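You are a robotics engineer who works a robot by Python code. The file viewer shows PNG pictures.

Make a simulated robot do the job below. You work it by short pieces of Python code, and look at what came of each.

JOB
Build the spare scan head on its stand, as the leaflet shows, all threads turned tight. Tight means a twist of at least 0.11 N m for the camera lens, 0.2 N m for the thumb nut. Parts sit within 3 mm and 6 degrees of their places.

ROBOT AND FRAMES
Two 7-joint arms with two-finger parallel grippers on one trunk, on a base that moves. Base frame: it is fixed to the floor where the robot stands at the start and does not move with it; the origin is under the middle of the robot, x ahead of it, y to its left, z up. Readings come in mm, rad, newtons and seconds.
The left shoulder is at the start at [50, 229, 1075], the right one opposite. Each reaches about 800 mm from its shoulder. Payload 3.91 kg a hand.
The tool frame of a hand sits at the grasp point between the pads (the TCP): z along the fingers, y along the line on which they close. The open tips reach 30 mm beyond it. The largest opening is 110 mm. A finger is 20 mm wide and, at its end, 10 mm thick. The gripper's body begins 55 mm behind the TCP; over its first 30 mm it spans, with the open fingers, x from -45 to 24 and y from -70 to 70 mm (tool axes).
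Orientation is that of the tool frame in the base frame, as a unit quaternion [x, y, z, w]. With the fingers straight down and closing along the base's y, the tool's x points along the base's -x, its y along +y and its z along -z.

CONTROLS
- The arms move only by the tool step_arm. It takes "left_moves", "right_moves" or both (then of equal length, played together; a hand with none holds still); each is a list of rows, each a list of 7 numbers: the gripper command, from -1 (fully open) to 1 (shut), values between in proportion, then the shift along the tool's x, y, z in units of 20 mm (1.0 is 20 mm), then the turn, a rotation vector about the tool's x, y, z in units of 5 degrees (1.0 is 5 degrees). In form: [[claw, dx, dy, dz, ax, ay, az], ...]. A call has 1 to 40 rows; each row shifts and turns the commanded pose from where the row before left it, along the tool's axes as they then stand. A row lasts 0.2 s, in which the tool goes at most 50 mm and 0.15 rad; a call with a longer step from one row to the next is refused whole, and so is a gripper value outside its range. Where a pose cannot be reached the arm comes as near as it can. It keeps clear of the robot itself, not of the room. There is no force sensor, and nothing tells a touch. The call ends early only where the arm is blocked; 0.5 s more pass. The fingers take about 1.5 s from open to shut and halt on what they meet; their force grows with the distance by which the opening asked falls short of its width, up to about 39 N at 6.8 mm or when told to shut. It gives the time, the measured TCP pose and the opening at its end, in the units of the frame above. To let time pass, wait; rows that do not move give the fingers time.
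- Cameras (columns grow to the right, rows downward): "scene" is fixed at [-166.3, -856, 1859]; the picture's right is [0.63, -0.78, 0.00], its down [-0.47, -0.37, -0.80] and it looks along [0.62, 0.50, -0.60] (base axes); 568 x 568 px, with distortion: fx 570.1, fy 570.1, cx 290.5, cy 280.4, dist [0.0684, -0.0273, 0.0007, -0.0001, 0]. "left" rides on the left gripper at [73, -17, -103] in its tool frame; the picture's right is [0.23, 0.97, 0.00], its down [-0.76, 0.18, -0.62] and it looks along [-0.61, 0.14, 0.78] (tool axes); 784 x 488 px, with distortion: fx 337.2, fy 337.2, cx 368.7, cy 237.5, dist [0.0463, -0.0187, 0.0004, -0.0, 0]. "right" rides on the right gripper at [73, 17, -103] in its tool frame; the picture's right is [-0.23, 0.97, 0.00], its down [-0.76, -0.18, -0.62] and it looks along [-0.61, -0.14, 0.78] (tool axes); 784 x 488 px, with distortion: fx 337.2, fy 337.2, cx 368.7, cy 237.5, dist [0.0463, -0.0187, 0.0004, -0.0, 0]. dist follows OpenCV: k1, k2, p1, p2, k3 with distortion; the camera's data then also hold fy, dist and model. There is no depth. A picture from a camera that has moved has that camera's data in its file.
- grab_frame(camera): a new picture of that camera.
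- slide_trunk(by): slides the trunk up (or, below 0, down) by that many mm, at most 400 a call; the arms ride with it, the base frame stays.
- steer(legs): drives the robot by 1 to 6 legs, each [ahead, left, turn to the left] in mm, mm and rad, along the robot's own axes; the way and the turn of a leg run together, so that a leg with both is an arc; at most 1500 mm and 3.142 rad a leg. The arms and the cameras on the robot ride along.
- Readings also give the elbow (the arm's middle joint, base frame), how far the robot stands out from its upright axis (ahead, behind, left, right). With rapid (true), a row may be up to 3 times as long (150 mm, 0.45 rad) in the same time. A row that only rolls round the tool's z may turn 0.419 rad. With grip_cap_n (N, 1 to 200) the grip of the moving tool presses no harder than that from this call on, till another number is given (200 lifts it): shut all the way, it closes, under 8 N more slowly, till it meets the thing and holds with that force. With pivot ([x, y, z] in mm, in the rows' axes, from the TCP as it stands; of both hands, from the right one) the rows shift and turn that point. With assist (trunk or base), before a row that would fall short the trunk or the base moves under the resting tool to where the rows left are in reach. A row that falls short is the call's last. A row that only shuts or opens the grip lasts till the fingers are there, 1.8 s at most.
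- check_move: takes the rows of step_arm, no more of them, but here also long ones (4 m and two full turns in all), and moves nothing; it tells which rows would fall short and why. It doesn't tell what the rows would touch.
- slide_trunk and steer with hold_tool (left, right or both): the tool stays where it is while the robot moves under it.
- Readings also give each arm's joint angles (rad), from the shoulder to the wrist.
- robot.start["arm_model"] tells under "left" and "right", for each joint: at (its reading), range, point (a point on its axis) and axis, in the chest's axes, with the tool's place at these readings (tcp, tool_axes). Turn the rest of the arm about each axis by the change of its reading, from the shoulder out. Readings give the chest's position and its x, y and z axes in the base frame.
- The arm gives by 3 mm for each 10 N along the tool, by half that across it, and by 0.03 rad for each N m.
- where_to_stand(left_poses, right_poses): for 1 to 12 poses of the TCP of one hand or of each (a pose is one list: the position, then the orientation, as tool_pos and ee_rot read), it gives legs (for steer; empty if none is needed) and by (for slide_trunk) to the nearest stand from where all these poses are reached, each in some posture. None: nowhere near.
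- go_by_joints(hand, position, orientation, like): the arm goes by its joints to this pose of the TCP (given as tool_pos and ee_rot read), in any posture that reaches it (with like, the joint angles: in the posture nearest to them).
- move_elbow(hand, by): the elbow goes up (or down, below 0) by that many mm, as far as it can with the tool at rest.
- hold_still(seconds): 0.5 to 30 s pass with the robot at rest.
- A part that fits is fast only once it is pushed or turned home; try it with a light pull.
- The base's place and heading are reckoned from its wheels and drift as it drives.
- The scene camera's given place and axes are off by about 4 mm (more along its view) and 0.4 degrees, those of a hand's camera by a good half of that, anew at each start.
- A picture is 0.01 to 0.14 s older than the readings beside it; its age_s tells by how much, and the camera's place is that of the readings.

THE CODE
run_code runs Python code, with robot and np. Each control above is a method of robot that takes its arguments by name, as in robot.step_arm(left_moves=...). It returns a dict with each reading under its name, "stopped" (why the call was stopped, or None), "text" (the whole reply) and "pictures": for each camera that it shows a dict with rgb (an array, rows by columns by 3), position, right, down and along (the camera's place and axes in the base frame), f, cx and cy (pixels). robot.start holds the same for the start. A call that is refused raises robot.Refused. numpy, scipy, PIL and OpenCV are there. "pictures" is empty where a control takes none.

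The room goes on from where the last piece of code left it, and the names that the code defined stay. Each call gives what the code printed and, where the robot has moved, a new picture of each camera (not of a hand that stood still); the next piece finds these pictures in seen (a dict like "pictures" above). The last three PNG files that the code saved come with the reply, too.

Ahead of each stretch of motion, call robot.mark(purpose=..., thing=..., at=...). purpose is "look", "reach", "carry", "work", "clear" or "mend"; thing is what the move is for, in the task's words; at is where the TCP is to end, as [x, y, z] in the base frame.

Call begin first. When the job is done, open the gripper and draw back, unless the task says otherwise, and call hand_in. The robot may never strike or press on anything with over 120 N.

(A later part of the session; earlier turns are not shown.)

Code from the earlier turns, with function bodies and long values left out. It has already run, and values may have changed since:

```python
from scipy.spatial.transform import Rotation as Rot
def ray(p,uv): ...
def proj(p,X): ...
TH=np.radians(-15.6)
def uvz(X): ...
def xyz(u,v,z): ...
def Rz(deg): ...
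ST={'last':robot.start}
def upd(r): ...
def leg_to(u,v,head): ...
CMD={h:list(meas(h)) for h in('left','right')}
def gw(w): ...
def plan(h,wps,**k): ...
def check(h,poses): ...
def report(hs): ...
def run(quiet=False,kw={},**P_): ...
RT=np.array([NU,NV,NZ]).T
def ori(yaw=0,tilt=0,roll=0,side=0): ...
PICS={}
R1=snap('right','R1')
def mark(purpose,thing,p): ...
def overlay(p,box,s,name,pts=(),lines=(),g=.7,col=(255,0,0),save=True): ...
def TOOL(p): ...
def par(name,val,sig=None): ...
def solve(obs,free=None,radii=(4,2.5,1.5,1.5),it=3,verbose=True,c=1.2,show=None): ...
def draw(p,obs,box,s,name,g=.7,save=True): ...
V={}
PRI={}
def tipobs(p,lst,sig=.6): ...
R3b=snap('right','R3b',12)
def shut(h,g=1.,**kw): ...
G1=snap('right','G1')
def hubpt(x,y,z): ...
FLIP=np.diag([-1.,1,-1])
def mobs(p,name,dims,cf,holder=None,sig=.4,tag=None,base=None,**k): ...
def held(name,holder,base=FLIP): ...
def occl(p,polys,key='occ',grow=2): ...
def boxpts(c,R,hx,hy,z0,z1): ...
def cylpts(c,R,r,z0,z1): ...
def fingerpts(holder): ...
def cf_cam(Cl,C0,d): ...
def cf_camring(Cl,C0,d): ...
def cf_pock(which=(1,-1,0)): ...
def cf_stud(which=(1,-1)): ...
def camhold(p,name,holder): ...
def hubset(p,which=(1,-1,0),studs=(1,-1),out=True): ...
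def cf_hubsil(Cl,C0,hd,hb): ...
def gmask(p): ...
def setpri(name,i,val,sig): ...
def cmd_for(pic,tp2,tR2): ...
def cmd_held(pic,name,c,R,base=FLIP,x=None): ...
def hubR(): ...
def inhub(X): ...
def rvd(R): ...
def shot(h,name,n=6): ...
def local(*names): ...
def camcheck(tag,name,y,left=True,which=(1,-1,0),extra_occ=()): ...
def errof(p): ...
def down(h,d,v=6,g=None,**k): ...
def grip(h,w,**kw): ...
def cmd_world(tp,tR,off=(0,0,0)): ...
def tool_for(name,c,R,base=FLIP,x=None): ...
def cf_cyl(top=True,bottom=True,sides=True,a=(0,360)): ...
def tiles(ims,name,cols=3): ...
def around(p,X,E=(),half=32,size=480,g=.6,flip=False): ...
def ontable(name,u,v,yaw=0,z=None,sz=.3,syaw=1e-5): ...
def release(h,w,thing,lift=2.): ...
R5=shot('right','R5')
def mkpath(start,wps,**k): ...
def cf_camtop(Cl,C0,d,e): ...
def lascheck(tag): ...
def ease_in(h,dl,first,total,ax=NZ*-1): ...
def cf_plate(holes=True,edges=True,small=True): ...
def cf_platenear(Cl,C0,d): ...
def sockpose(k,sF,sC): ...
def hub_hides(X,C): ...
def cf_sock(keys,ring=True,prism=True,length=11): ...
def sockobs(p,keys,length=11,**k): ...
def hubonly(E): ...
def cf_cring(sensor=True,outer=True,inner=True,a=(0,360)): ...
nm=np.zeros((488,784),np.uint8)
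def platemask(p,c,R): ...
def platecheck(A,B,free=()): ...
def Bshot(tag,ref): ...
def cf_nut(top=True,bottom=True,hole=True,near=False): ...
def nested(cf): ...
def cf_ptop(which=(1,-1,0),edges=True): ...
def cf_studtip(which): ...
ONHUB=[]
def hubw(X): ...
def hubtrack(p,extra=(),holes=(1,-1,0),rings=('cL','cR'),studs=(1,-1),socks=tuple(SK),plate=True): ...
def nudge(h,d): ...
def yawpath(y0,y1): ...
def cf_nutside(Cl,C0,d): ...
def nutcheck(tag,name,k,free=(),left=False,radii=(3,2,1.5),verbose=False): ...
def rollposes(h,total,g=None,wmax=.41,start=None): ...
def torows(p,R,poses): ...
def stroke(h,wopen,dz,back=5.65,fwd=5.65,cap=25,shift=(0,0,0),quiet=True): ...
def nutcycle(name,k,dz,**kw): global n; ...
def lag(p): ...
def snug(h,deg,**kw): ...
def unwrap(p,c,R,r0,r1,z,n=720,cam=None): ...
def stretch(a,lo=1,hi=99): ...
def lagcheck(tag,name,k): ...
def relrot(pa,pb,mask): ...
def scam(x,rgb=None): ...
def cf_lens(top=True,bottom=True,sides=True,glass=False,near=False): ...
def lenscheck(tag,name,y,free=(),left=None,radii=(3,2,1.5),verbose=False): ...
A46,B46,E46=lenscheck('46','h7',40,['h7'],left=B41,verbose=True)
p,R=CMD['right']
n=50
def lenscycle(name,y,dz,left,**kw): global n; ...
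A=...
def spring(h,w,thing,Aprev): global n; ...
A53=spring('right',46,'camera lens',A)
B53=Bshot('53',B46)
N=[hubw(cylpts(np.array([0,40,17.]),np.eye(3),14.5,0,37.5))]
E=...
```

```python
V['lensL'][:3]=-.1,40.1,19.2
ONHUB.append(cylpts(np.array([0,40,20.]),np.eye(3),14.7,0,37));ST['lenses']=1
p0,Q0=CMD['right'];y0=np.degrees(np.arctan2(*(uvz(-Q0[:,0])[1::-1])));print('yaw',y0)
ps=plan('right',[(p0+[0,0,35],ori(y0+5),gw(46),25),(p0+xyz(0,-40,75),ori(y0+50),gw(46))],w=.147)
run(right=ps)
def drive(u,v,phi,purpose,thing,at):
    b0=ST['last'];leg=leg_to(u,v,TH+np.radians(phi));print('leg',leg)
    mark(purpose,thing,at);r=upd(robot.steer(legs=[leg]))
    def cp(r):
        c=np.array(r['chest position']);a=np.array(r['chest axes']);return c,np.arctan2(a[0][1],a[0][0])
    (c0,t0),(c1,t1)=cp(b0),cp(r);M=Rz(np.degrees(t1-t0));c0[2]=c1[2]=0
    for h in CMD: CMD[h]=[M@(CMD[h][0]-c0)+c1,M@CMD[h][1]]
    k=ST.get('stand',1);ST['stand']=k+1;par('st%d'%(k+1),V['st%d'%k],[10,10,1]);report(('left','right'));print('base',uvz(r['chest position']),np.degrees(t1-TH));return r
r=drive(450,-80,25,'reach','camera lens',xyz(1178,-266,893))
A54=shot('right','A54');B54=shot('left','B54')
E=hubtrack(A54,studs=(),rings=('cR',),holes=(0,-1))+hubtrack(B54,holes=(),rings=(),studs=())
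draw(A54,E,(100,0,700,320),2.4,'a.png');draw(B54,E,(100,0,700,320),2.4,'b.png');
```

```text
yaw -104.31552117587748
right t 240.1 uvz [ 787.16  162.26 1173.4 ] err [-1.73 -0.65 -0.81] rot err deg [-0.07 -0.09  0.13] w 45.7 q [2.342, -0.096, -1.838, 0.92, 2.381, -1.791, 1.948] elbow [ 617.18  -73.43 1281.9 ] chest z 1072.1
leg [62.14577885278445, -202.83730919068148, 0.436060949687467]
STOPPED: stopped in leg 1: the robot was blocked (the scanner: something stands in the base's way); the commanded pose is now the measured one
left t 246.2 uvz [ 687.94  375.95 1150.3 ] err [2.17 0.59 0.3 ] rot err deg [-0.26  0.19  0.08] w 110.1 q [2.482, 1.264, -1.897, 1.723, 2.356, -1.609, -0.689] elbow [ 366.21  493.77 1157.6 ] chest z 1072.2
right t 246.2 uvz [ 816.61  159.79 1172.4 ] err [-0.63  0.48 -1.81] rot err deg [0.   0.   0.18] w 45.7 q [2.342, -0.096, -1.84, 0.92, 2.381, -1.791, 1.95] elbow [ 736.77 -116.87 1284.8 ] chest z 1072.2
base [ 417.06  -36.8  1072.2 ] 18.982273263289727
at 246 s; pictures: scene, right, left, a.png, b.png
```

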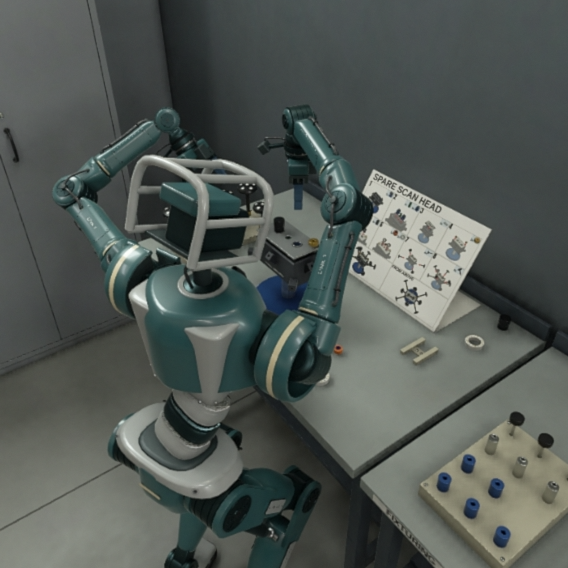

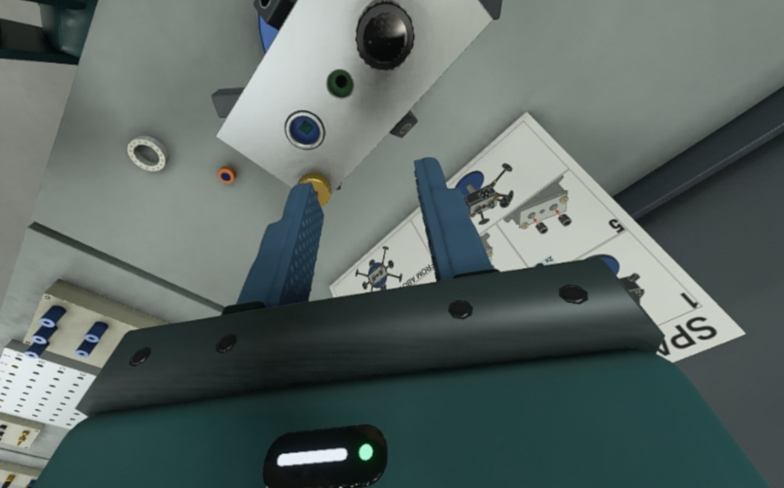

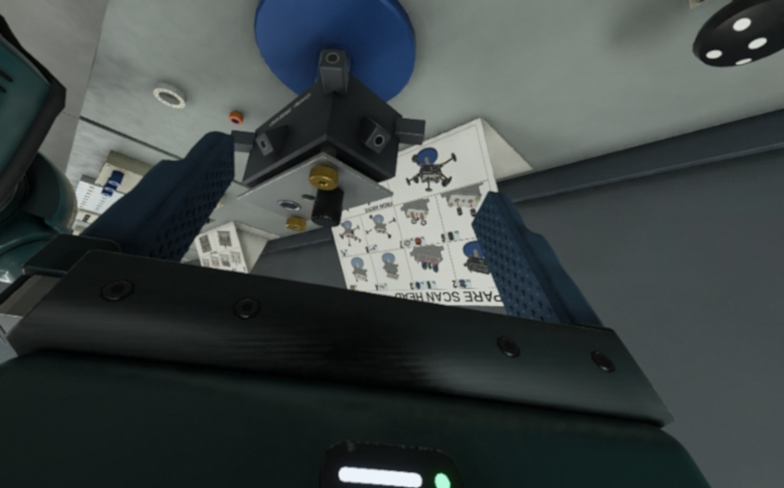

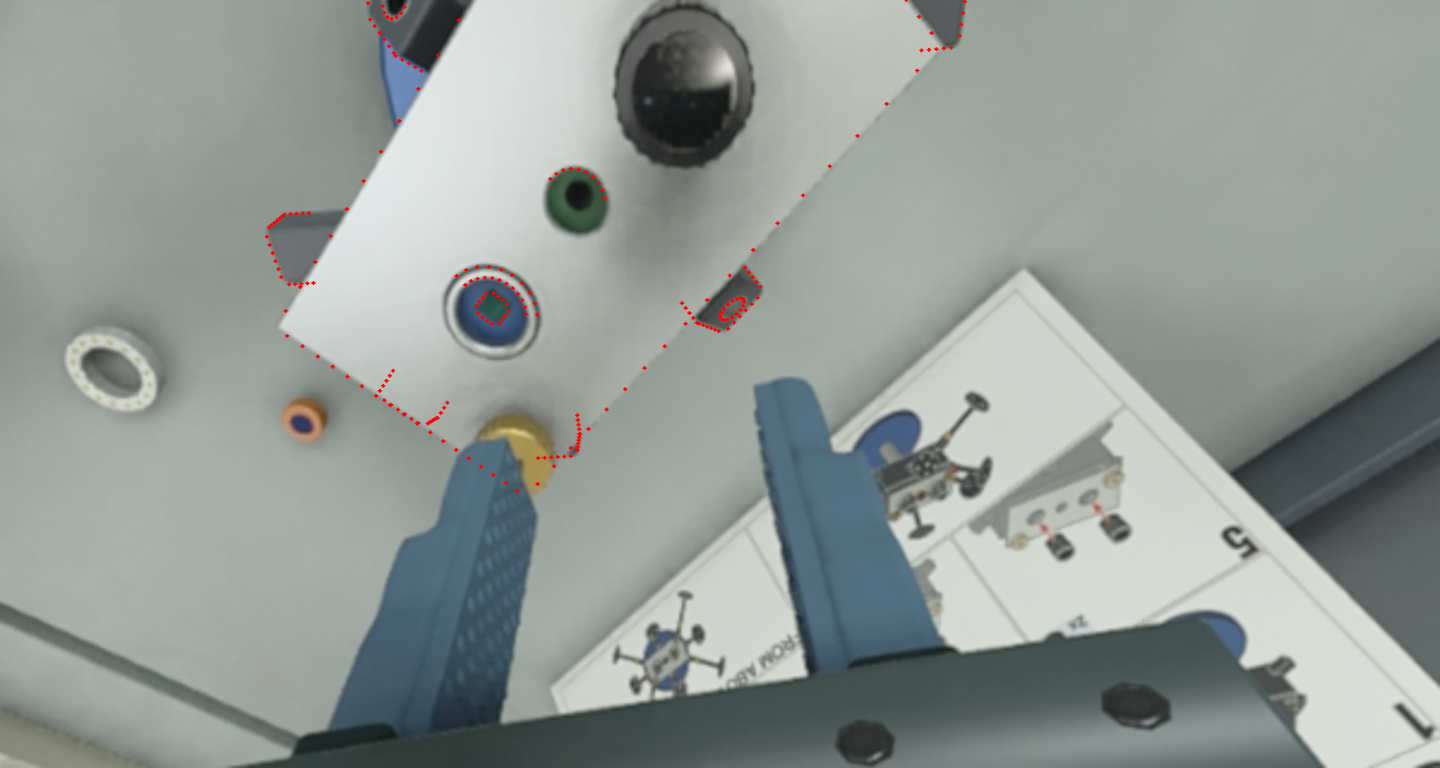

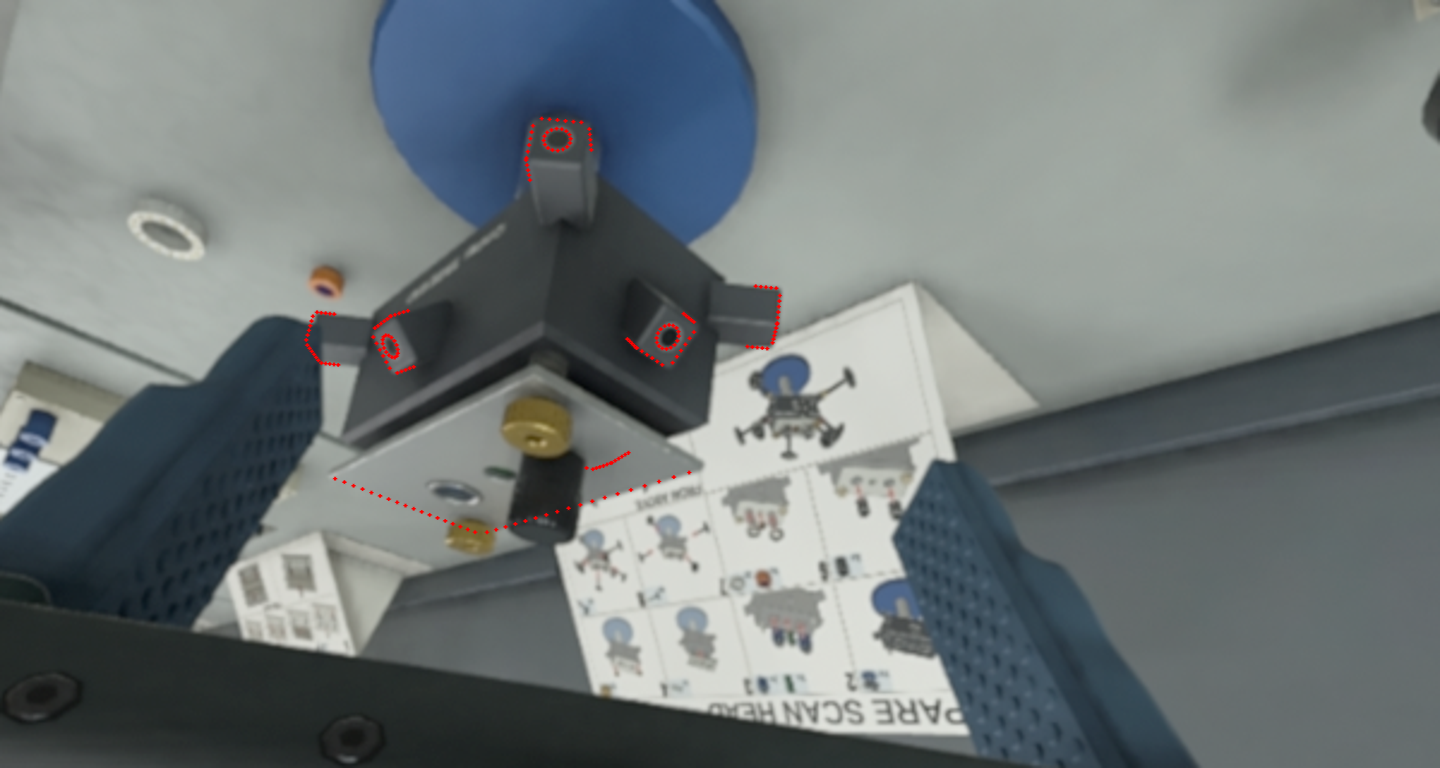

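```python
solve(E,free=['st2','d_A54','d_B54'],radii=(4,2.5,1.5),show=['st2','d_A54','d_B54'])
def resync(p):
    CMD[p['h']]=list(cmd_world(*TOOL(p)));p['cmd']=tuple(x.copy() for x in CMD[p['h']])
resync(A54);resync(B54)
ontable('lens2',1178,-266);
EN2=[mobs(p,'lens2',['lensd'],cf_lens(),usemask=p is not R3b,minc=2) for p in(R3b,G1,R5,R1)]
solve(EN2,free=['lens2'],radii=(5,3,2,1.5))
tiles([around(p_,V['lens2'][:3]+[0,0,18],EN2,40,g=.45,flip=True) for p_ in(R3b,G1,R5)],'a.png')
c=V['lens2'];p0,Q0=CMD['right']
Qg=ori(-2,14);gp=c[:3]+[0,0,37.2-7]           # middle of the pads' contact
def tcp_at(gp,Q,z=23): return gp-(RT.T@Q)[:,2]*z
tg=cmd_world(tcp_at(gp,Qg)+[-8,0,45],RT.T@Qg)
ps=plan('right',[(xyz(900,-170,1150),ori(-15,5),gw(46)),(xyz(1100,-275,1030),ori(-3,14),gw(46)),tg+(gw(46),30)],blend=70)
tg2=cmd_world(tcp_at(gp,Qg),RT.T@Qg)
print(len(ps),check('right',ps+[tg2+(gw(46),)]),uvz(tg2[0]))
```

```text
st2 [-0.25 -0.69 -0.01] +- [0.39 0.38 0.07]
d_A54 [-0.28  0.09  0.6   0.07 -0.07  0.06] +- [0.38 0.38 0.14 0.06 0.05 0.06]
d_B54 [ 0.28 -0.09 -0.54 -0.01  0.   -0.04] +- [0.38 0.38 0.24 0.04 0.06 0.06]
A54/plate n62 0.33; A54/cR n28 0.45; A54/sock n48 0.28; A54/sring n18 0.28; B54/plate n19 0.45; B54/sock n97 0.58; B54/sring n48 0.19
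lens2 [1180.68 -266.09  838.89    0.      0.      0.  ] +- [0.33 0.09 0.15 0.   0.   0.  ]
R3b/lens2 n44 0.73; G1/lens2 n24 0.29; R5/lens2 n19 0.87; R1/lens2 n20 0.36
20 every row is in reach [1175.43 -265.15  891.4 ]
at 246 s; pictures: scene, a.png
```

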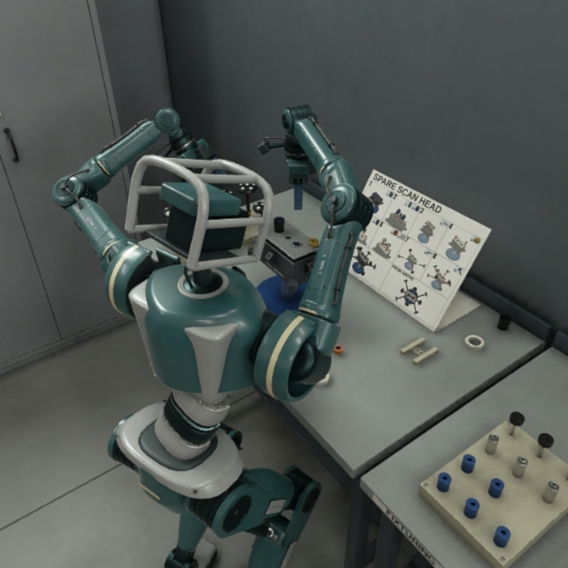

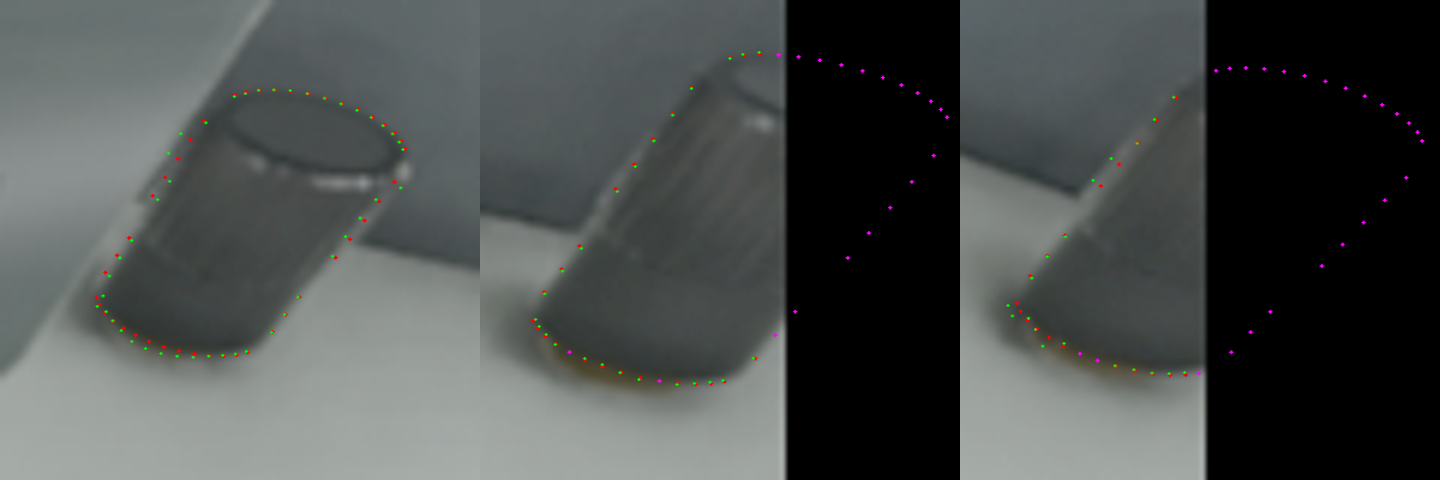

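```python
mark('reach','camera lens',tg2[0])
run(right=ps)
R8=shot('right','R8');Eg=[mobs(R8,'lens2',['lensd'],cf_lens(glass=True))]
solve(Eg+EN2,free=['d_R8','lens2'],radii=(5,3,2,1.5));print(*errof(R8))
tiles([around(R8,V['lens2'][:3]+[0,0,18],Eg,60,700,g=.5)],'a.png')
```

```text
right t 250.8 uvz [1168.38 -265.27  935.4 ] err [ 0.95 -0.13 -1.  ] rot err deg [ 0.   -0.18 -0.09] w 45.7 q [1.803, 0.71, -1.965, 0.731, 1.78, -1.314, 0.36] elbow [ 830.17 -334.99 1123.9 ] chest z 1072.2
d_R8 [ 0.29  0.25 -0.32 -0.01 -0.02  0.  ] +- [0.3  0.14 0.26 0.08 0.08 0.08]
lens2 [1180.42 -266.08  839.02    0.      0.      0.  ] +- [0.28 0.08 0.13 0.   0.   0.  ]
R8/lens2 n50 0.47; R3b/lens2 n44 0.67; G1/lens2 n24 0.42; R5/lens2 n19 0.85; R1/lens2 n20 0.36
[ 0.52  0.91 -1.38] [-0.07 -0.11  0.04]
at 251 s; pictures: scene, right, a.png
```

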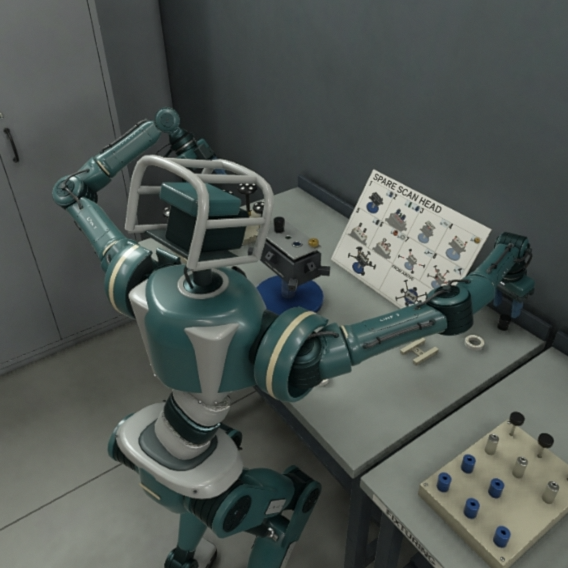

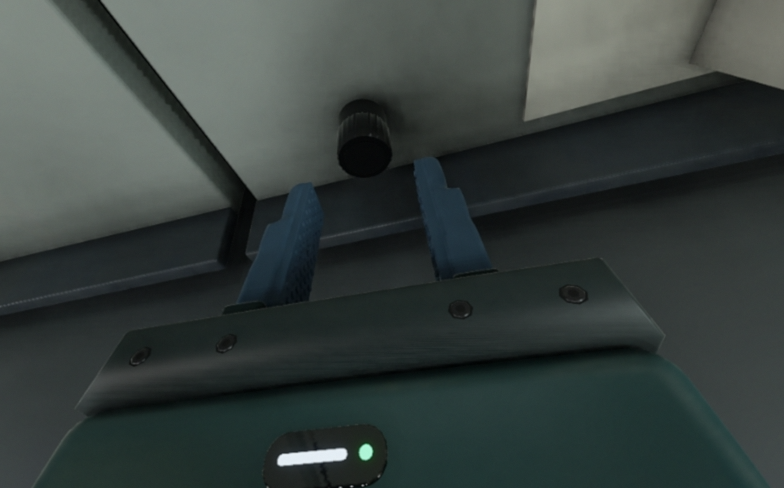

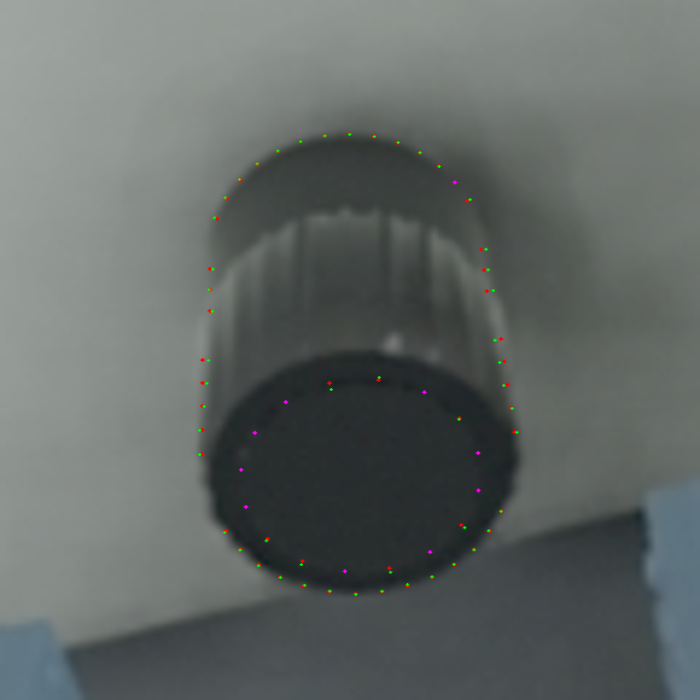

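```python
c=V['lens2'];gp=c[:3]+[0,0,37.2-7]
tg2=cmd_world(tcp_at(gp,Qg),RT.T@Qg,off=(.4,.7,-1))
run(right=plan('right',[tg2+(gw(46),)],v=18))
G8=shot('right','G8');Eg=[mobs(G8,'lens2',['lensd'],cf_lens(glass=True))]
solve(Eg,free=['d_G8'],radii=(3,2,1.5))
tp,tR=TOOL(G8);x=tR.T@(V['lens2'][:3]-tp);print('in tool',x,tR.T@(gp-tp),*errof(G8))
assert abs((tR.T@(gp-tp))[:2]).max()<2.5
shut('right')
BL2=tR.T@Rz(-2)
par('h8',[x[0],0,x[2],0,0,0],[.5,.3,.4,.3,.5,1e-5])
p1,Q1=cmd_world(*tool_for('h8',hubpt(-.1,-40,25.5),Rz(100),base=BL2),off=(0,.3,-.4))
p0,Q0=CMD['right']
ps=plan('right',[(p0+xyz(-10,0,60),Q0,1,25),(xyz(1060,-275,1050),ori(15,14),1),(xyz(880,-100,1150),ori(60,14),1),(p1+[0,0,42],ori(98,14),1),(p1,Q1,1,16)],blend=60,w=.147);ps+=[ps[-1]]*2
t=check('right',ps);print(len(ps),t);assert 'every row' in t
mark('carry','camera lens',p1-[0,0,6])
run(right=ps)
def lenscheck(tag,name,y,free=(),left=None,radii=(3,2,1.5),verbose=False,base=FLIP):
    A=shot('right','A'+tag);c,R=held(name,A,base);N=[cylpts(c,R,14.5,0,37.5)]
    E=hubtrack(A,N,studs=(),rings=(),holes=(0,))+[mobs(A,name,['lensd'],cf_lens(),A,base=base)]
    fr=['d_A'+tag]+list(free);B=None
    if left is not None:
        B=Bshot(tag,left);E+=hubtrack(B,N+fingerpts(A),holes=(),rings=(),studs=());fr+=['d_B'+tag]
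        E+=[mobs(B,name,['lensd'],cf_lens(top=False),A,base=base,occ=occl(B,fingerpts(A)+[hubw(x) for x in ONHUB],key=None))]
    solve(E,free=fr,radii=radii,verbose=verbose)
    c,R=held(name,A,base);print(tag,'lens vs mount',inhub(c)-[0,y,0],'axis',np.degrees(R[:2,2]),'in hand',V[name],'err',*errof(A),'lag %.2f'%lag(A),'w',A['w'],'q7',A['q'][6]);return A,B,E
A55,B55,E55=lenscheck('55','h8',-40,['h8'],left=B54,verbose=True,base=BL2)
draw(A55,E55,(150,0,660,300),2.8,'a.png',g=.6);tiles([around(B55,hubpt(0,-40,36),E55,36,900,flip=True,g=.7)],'b.png')
```

```text
right t 252.3 uvz [1175.01 -266.33  891.9 ] err [ 0.23 -0.49 -0.64] rot err deg [ 0.13 -0.09 -0.11] w 45.7 q [1.721, 0.682, -1.993, 0.67, 1.82, -1.23, 0.33] elbow [ 835.19 -328.81 1101.8 ] chest z 1071.9
d_G8 [ 0.47  0.19  0.19 -0.04 -0.01  0.  ] +- [0.17 0.07 0.17 0.08 0.08 0.08]
G8/lens2 n56 0.50
in tool [ 7.58  0.62 52.61] [ 0.22  0.55 23.32] [ 0.48  0.21 -0.64] [-0.15 -0.1  -0.03]
width 28.7 t 253.0
24 every row is in reach
right t 257.9 uvz [ 790.97  117.02 1105.  ] err [ 0.08 -1.95 -1.14] rot err deg [0.01 0.11 0.27] w 28.4 q [2.166, 0.295, -1.618, 1.574, 2.169, -1.454, -0.106] elbow [ 800.19 -224.28 1241.2 ] chest z 1073.5
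d_A55 [ 0.1   0.43  0.   -0.01  0.03  0.02] +- [0.09 0.17 0.11 0.07 0.05 0.04]
d_B55 [-0.22  0.52 -0.74  0.04  0.01 -0.05] +- [0.24 0.18 0.24 0.04 0.06 0.05]
h8 [ 7.63  0.06 52.16 -0.01  0.64  0.  ] +- [0.14 0.09 0.16 0.25 0.4  0.  ]
A55/plate n17 0.44; A55/sock n40 0.23; A55/sring n28 0.12; A55/h8 n30 0.76; B55/plate n17 0.47; B55/sock n96 0.56; B55/sring n48 0.19; B55/h8 n14 0.28
55 lens vs mount [ 0.13 -1.73 25.54] axis [0.05 0.88] in hand [ 7.63  0.06 52.16 -0.01  0.64  0.  ] err [ 0.4  -1.04 -0.77] [-0.25  0.15 -0.31] lag -0.33 w 28.4 q7 -0.106
at 258 s; pictures: scene, right, a.png, b.png
```

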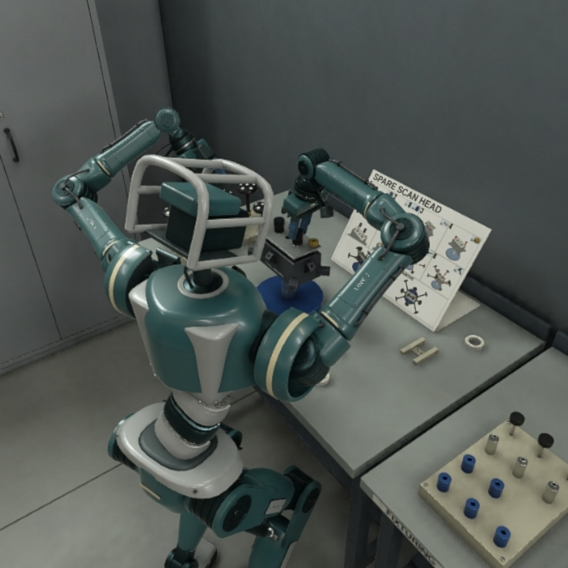

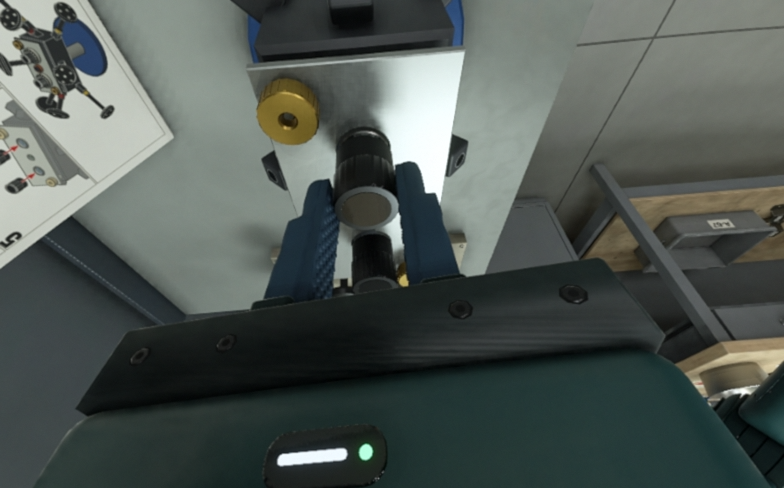

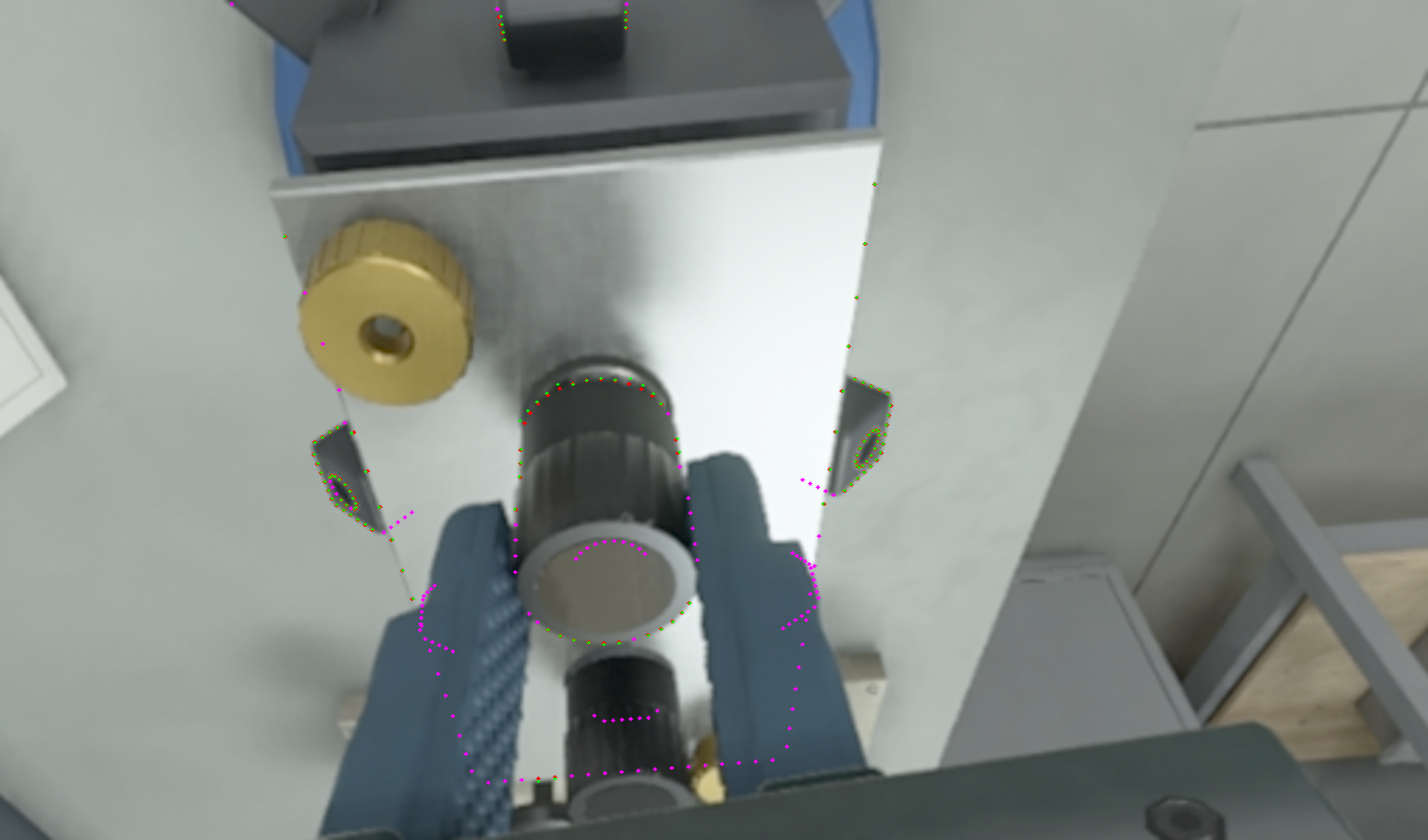

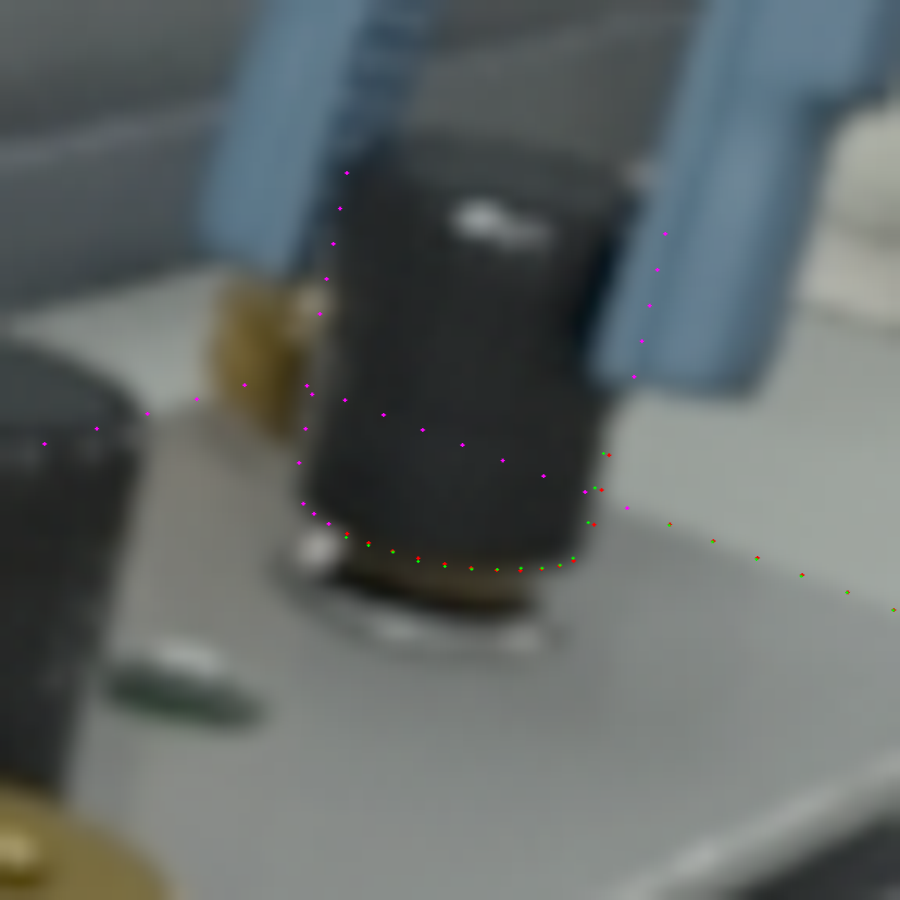

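```python
import inspect, os
import linecache
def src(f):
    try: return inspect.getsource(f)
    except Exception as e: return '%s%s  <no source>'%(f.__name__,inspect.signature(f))
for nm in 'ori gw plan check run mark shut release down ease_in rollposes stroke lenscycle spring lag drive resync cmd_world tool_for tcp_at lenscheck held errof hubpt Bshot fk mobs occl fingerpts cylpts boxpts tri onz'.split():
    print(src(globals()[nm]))
```

```text
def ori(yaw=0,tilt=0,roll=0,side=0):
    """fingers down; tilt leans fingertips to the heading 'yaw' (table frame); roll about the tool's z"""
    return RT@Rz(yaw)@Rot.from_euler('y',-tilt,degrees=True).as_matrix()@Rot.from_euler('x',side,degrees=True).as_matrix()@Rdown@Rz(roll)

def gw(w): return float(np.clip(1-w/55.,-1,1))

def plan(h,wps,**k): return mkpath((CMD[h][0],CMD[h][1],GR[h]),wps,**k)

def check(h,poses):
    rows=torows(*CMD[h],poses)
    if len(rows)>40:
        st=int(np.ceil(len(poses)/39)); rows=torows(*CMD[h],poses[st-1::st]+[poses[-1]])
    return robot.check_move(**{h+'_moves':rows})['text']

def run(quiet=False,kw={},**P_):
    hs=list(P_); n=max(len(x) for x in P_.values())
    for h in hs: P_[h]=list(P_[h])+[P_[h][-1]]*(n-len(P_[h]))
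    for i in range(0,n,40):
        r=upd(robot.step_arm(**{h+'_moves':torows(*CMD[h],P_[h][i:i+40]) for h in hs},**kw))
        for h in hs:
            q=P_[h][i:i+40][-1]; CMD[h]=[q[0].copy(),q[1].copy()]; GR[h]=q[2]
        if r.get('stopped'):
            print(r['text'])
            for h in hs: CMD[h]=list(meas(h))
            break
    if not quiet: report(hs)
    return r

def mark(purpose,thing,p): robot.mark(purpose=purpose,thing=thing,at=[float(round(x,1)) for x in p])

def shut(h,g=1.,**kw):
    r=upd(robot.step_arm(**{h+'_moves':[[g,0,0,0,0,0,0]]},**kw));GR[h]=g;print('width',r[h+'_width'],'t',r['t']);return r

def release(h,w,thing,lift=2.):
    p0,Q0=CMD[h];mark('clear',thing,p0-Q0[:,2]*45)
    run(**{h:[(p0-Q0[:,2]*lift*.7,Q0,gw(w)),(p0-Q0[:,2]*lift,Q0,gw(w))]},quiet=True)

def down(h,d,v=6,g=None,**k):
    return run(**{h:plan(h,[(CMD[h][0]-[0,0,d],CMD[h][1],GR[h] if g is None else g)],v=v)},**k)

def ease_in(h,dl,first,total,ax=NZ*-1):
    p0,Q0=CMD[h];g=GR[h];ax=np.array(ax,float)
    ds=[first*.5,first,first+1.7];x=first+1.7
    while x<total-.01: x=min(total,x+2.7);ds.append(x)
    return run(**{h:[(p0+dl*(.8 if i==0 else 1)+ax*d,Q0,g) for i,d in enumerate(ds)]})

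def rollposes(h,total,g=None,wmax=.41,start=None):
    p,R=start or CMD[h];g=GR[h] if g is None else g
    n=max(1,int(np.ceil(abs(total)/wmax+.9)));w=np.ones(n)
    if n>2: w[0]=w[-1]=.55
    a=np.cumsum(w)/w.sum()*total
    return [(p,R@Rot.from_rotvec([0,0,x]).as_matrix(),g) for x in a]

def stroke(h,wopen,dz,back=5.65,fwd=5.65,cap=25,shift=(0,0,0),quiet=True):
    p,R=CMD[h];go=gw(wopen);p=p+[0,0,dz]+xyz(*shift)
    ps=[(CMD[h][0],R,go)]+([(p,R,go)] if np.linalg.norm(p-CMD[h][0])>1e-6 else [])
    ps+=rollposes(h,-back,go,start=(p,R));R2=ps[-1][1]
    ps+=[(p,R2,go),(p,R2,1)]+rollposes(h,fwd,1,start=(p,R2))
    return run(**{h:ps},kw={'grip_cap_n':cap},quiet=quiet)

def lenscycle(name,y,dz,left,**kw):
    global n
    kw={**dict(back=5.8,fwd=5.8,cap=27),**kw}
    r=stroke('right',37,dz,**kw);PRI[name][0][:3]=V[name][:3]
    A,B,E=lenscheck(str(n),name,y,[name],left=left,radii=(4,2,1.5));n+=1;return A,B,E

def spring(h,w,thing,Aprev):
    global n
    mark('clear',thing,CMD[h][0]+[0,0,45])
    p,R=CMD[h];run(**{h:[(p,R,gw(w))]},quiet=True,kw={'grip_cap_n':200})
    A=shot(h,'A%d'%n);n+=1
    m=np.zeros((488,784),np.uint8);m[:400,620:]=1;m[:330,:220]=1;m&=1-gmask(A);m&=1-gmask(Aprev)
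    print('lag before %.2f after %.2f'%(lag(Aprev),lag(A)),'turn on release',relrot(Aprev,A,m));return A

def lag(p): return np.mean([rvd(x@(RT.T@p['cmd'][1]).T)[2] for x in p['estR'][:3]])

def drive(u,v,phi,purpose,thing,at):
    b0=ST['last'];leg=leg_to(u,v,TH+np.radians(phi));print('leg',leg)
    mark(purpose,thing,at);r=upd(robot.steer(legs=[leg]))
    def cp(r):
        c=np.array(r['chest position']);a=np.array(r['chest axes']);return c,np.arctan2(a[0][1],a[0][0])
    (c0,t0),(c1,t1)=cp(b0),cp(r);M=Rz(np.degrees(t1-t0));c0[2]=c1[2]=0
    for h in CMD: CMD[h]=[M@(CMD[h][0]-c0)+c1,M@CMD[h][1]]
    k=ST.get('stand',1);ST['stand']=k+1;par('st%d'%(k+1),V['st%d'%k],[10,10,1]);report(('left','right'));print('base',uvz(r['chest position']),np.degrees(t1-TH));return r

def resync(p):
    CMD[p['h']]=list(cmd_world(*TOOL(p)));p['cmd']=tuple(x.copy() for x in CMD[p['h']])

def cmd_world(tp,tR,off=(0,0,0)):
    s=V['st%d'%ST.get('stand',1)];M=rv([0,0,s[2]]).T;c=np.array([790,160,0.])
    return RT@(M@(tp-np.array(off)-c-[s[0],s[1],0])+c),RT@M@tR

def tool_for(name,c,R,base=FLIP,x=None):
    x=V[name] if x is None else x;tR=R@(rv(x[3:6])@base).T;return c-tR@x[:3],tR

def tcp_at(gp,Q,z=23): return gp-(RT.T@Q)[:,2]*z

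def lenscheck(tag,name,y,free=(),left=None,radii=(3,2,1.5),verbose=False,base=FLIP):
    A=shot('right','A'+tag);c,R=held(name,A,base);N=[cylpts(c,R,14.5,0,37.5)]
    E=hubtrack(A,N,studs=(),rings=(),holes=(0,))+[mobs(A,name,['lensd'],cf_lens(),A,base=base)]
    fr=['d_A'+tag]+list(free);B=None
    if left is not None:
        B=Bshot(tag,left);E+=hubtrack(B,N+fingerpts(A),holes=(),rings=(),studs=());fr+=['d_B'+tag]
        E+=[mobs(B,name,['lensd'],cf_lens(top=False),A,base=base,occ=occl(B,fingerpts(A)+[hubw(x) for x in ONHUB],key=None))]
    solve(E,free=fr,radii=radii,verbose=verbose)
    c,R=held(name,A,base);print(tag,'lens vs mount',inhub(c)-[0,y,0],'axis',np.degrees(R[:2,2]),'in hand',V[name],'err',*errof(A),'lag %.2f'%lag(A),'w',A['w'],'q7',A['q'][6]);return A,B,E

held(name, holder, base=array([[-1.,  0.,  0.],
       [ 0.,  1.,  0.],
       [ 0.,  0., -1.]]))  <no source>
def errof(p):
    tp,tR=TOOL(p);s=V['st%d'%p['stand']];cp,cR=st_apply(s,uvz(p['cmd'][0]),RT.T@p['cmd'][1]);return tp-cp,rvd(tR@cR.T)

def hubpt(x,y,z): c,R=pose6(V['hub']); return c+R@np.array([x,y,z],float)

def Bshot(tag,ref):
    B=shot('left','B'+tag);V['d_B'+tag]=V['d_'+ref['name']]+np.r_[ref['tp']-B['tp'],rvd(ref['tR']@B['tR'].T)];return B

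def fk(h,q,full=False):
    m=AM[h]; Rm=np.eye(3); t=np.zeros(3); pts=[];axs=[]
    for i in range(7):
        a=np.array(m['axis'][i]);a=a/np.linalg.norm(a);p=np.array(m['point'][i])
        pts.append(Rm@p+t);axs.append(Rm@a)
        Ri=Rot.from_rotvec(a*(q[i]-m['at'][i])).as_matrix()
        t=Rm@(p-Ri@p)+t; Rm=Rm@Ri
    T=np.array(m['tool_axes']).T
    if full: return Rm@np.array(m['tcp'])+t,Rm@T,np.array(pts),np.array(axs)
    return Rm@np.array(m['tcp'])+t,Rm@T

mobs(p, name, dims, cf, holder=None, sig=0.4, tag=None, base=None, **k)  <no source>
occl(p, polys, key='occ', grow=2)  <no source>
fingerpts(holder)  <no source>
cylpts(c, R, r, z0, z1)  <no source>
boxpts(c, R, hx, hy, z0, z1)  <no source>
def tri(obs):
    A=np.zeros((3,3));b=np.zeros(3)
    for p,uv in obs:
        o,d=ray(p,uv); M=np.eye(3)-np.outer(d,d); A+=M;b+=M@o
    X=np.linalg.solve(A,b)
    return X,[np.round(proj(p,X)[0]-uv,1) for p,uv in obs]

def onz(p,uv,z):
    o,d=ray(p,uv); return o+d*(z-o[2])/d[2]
at 258 s; pictures: none, as the robot has not moved
```

```python
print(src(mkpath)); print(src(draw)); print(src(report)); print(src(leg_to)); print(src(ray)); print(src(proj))
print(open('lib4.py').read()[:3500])
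n=57
A56,B56,E=lenscheck('56','h8',-40,['h8'],left=B55,base=BL2)
c,R=held('h8',A56,BL2)
tiles([around(A56,c,E,half=70),around(B56,c,E,half=50)],'t.png',2)
print(V['lensd'],V['cringd'],V['cR'],V['cL'])
```

```text
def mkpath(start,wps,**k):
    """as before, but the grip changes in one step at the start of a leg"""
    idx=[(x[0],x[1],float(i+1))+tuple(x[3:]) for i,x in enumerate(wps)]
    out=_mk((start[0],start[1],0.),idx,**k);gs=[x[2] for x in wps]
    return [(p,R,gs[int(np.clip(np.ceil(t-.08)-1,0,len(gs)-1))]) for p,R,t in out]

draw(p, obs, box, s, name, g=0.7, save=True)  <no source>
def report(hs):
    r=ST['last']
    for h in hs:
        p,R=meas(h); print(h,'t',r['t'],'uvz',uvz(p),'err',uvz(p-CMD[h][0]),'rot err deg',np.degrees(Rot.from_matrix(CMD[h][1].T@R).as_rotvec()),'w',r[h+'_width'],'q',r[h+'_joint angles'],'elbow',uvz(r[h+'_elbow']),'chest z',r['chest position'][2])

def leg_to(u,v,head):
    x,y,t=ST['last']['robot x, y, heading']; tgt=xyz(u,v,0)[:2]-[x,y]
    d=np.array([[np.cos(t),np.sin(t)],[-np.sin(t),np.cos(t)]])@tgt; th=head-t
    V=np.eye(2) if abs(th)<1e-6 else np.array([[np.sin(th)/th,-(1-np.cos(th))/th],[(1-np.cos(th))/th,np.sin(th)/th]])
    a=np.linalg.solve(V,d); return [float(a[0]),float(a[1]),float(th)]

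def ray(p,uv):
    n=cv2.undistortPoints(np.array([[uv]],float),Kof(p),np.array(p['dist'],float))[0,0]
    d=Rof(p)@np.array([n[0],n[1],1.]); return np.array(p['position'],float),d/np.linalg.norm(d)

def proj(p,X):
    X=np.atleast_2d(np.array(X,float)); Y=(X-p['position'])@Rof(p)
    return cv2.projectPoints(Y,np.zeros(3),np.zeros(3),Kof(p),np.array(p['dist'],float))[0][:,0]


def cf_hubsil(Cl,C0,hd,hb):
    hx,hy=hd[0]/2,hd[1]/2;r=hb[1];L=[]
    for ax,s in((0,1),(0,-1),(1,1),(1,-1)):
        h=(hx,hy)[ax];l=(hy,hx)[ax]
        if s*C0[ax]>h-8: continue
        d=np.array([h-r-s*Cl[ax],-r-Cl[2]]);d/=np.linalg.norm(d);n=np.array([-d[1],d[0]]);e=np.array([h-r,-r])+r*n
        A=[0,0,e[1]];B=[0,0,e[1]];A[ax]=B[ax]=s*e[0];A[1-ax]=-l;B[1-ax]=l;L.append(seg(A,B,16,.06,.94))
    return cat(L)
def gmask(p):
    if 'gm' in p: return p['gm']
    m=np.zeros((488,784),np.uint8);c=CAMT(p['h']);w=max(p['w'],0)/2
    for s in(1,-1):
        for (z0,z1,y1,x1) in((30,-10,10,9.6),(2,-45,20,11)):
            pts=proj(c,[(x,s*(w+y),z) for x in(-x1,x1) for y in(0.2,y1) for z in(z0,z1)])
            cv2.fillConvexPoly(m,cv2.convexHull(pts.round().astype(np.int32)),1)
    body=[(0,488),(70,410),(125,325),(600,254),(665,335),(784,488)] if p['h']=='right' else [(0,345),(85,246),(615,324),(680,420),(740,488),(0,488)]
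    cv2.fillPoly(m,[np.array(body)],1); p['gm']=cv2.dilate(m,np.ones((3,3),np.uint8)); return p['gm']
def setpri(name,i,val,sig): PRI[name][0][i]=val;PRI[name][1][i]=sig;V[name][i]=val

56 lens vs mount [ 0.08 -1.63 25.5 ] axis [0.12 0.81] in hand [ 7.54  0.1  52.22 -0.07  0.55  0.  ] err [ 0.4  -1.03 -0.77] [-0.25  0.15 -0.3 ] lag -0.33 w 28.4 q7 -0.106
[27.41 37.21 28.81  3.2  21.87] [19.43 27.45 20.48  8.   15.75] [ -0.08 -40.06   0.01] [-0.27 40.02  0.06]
at 258 s; pictures: t.png
```

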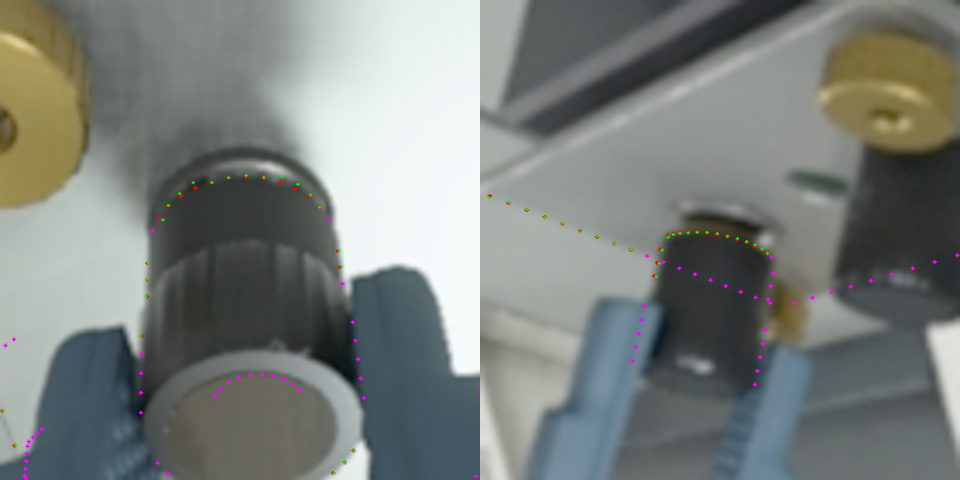

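```python
c,R=held('h8',A56,BL2)
# upright version of the present lens frame
ax=R[:,2];dR=Rot.align_vectors([[0,0,1]],[ax])[0].as_matrix();R2=dR@R
p1,Q1=cmd_held(A56,'h8',hubpt(0,-40.05,24.0),R2,base=BL2)
print(uvz(p1)-uvz(CMD['right'][0]),rvd(Q1@CMD['right'][1].T))
mark('carry','camera lens',p1-[0,0,5.5])
ps=[(CMD['right'][0]+(p1-CMD['right'][0])*[.8,.8,.3],Q1,1),(p1,Q1,1),(p1-[0,0,1.5],Q1,1),(p1-[0,0,3.3],Q1,1),(p1-[0,0,5.5],Q1,1)]
run(right=ps)
A57,B57,E=lenscheck('57','h8',-40,[],left=B56,base=BL2);n=58
c,R=held('h8',A57,BL2)
tiles([around(A57,c,E,half=70),around(B57,c,E,half=50)],'t.png',2)
```

```text
[-0.22  0.84 -1.57] [ 0.75 -0.33 -0.  ]
right t 259.1 uvz [ 790.62  118.27 1101.1 ] err [-0.06 -1.54  2.03] rot err deg [-0.04 -0.27 -0.25] w 28.4 q [2.155, 0.307, -1.613, 1.595, 2.154, -1.426, -0.108] elbow [ 801.27 -227.4  1241.  ] chest z 1073.6
57 lens vs mount [-0.01  0.42 21.98] axis [-0.12 -0.5 ] in hand [ 7.54  0.1  52.22 -0.07  0.55  0.  ] err [ 0.33 -1.01  2.66] [0.25 0.03 0.16] lag 0.17 w 28.4 q7 -0.108
at 259 s; pictures: scene, right, t.png
```

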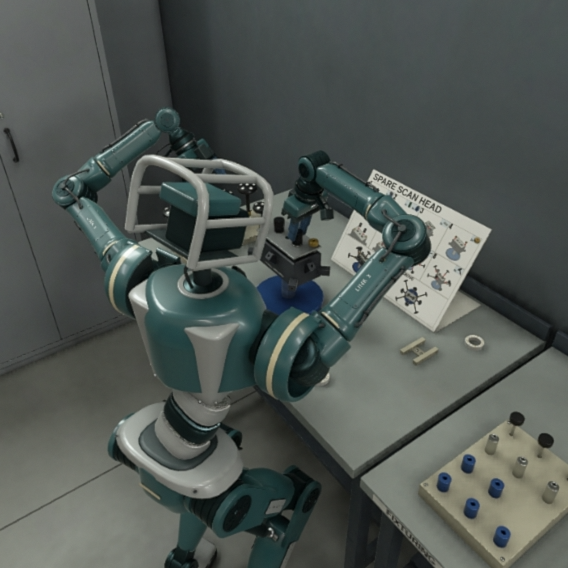

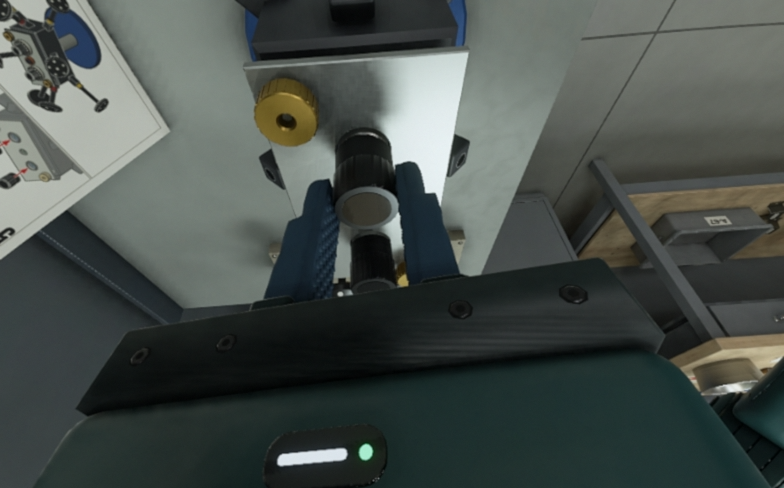

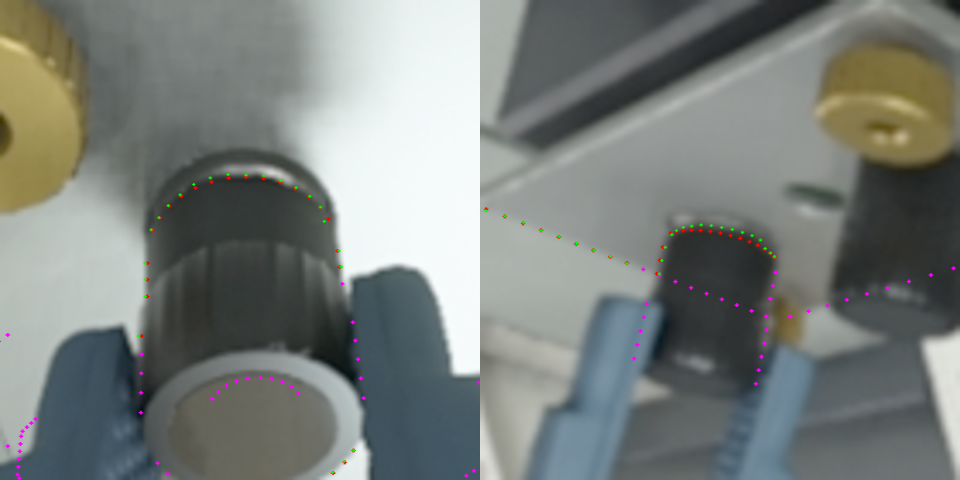

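```python
p0,Q0=CMD['right'];x=V['h8']
cl=p0+Q0@x[:3]   # lens foot in command space
def turn_about(p0,Q0,c,deg,g,stepdeg=8.2,dz=0,shift=(0,0,0)):
    n_=int(np.ceil(abs(deg)/stepdeg+.9));w=np.ones(n_);w[0]=w[-1]=.55;a=np.cumsum(w)/w.sum()
    return [(c+Rz(deg*t)@(p0-c)+np.array([0,0,dz*t])+np.array(shift)*t,Rz(deg*t)@Q0,g) for t in a]
ps=turn_about(p0,Q0,cl,-140,1,shift=xyz(0,-.3,0))
print(len(ps),check('right',ps))
mark('work','camera lens',ps[-1][0])
run(right=ps)
A58,B58,E=lenscheck('58','h8',-40,['h8'],left=B57,base=BL2);n=59
c,R=held('h8',A58,BL2)
tiles([around(A58,c,E,half=70),around(B58,c,E,half=50)],'t.png',2)
```

```text
18 every row is in reach
right t 263.0 uvz [ 786.65  127.65 1102.1 ] err [ 1.28 -2.07  3.03] rot err deg [ 0.08 -0.35 -0.44] w 28.4 q [2.522, -0.098, -2.053, 1.361, 2.417, -1.56, 2.15] elbow [ 698.65 -130.94 1315.8 ] chest z 1072.1
58 lens vs mount [ 1.88 -2.34 20.3 ] axis [-0.55  1.18] in hand [ 7.36  0.01 52.89  0.06  0.06  0.  ] err [ 1.78 -2.51  1.54] [-0.49 -0.2   0.41] lag 0.28 w 28.4 q7 2.15
at 263 s; pictures: scene, right, t.png
```

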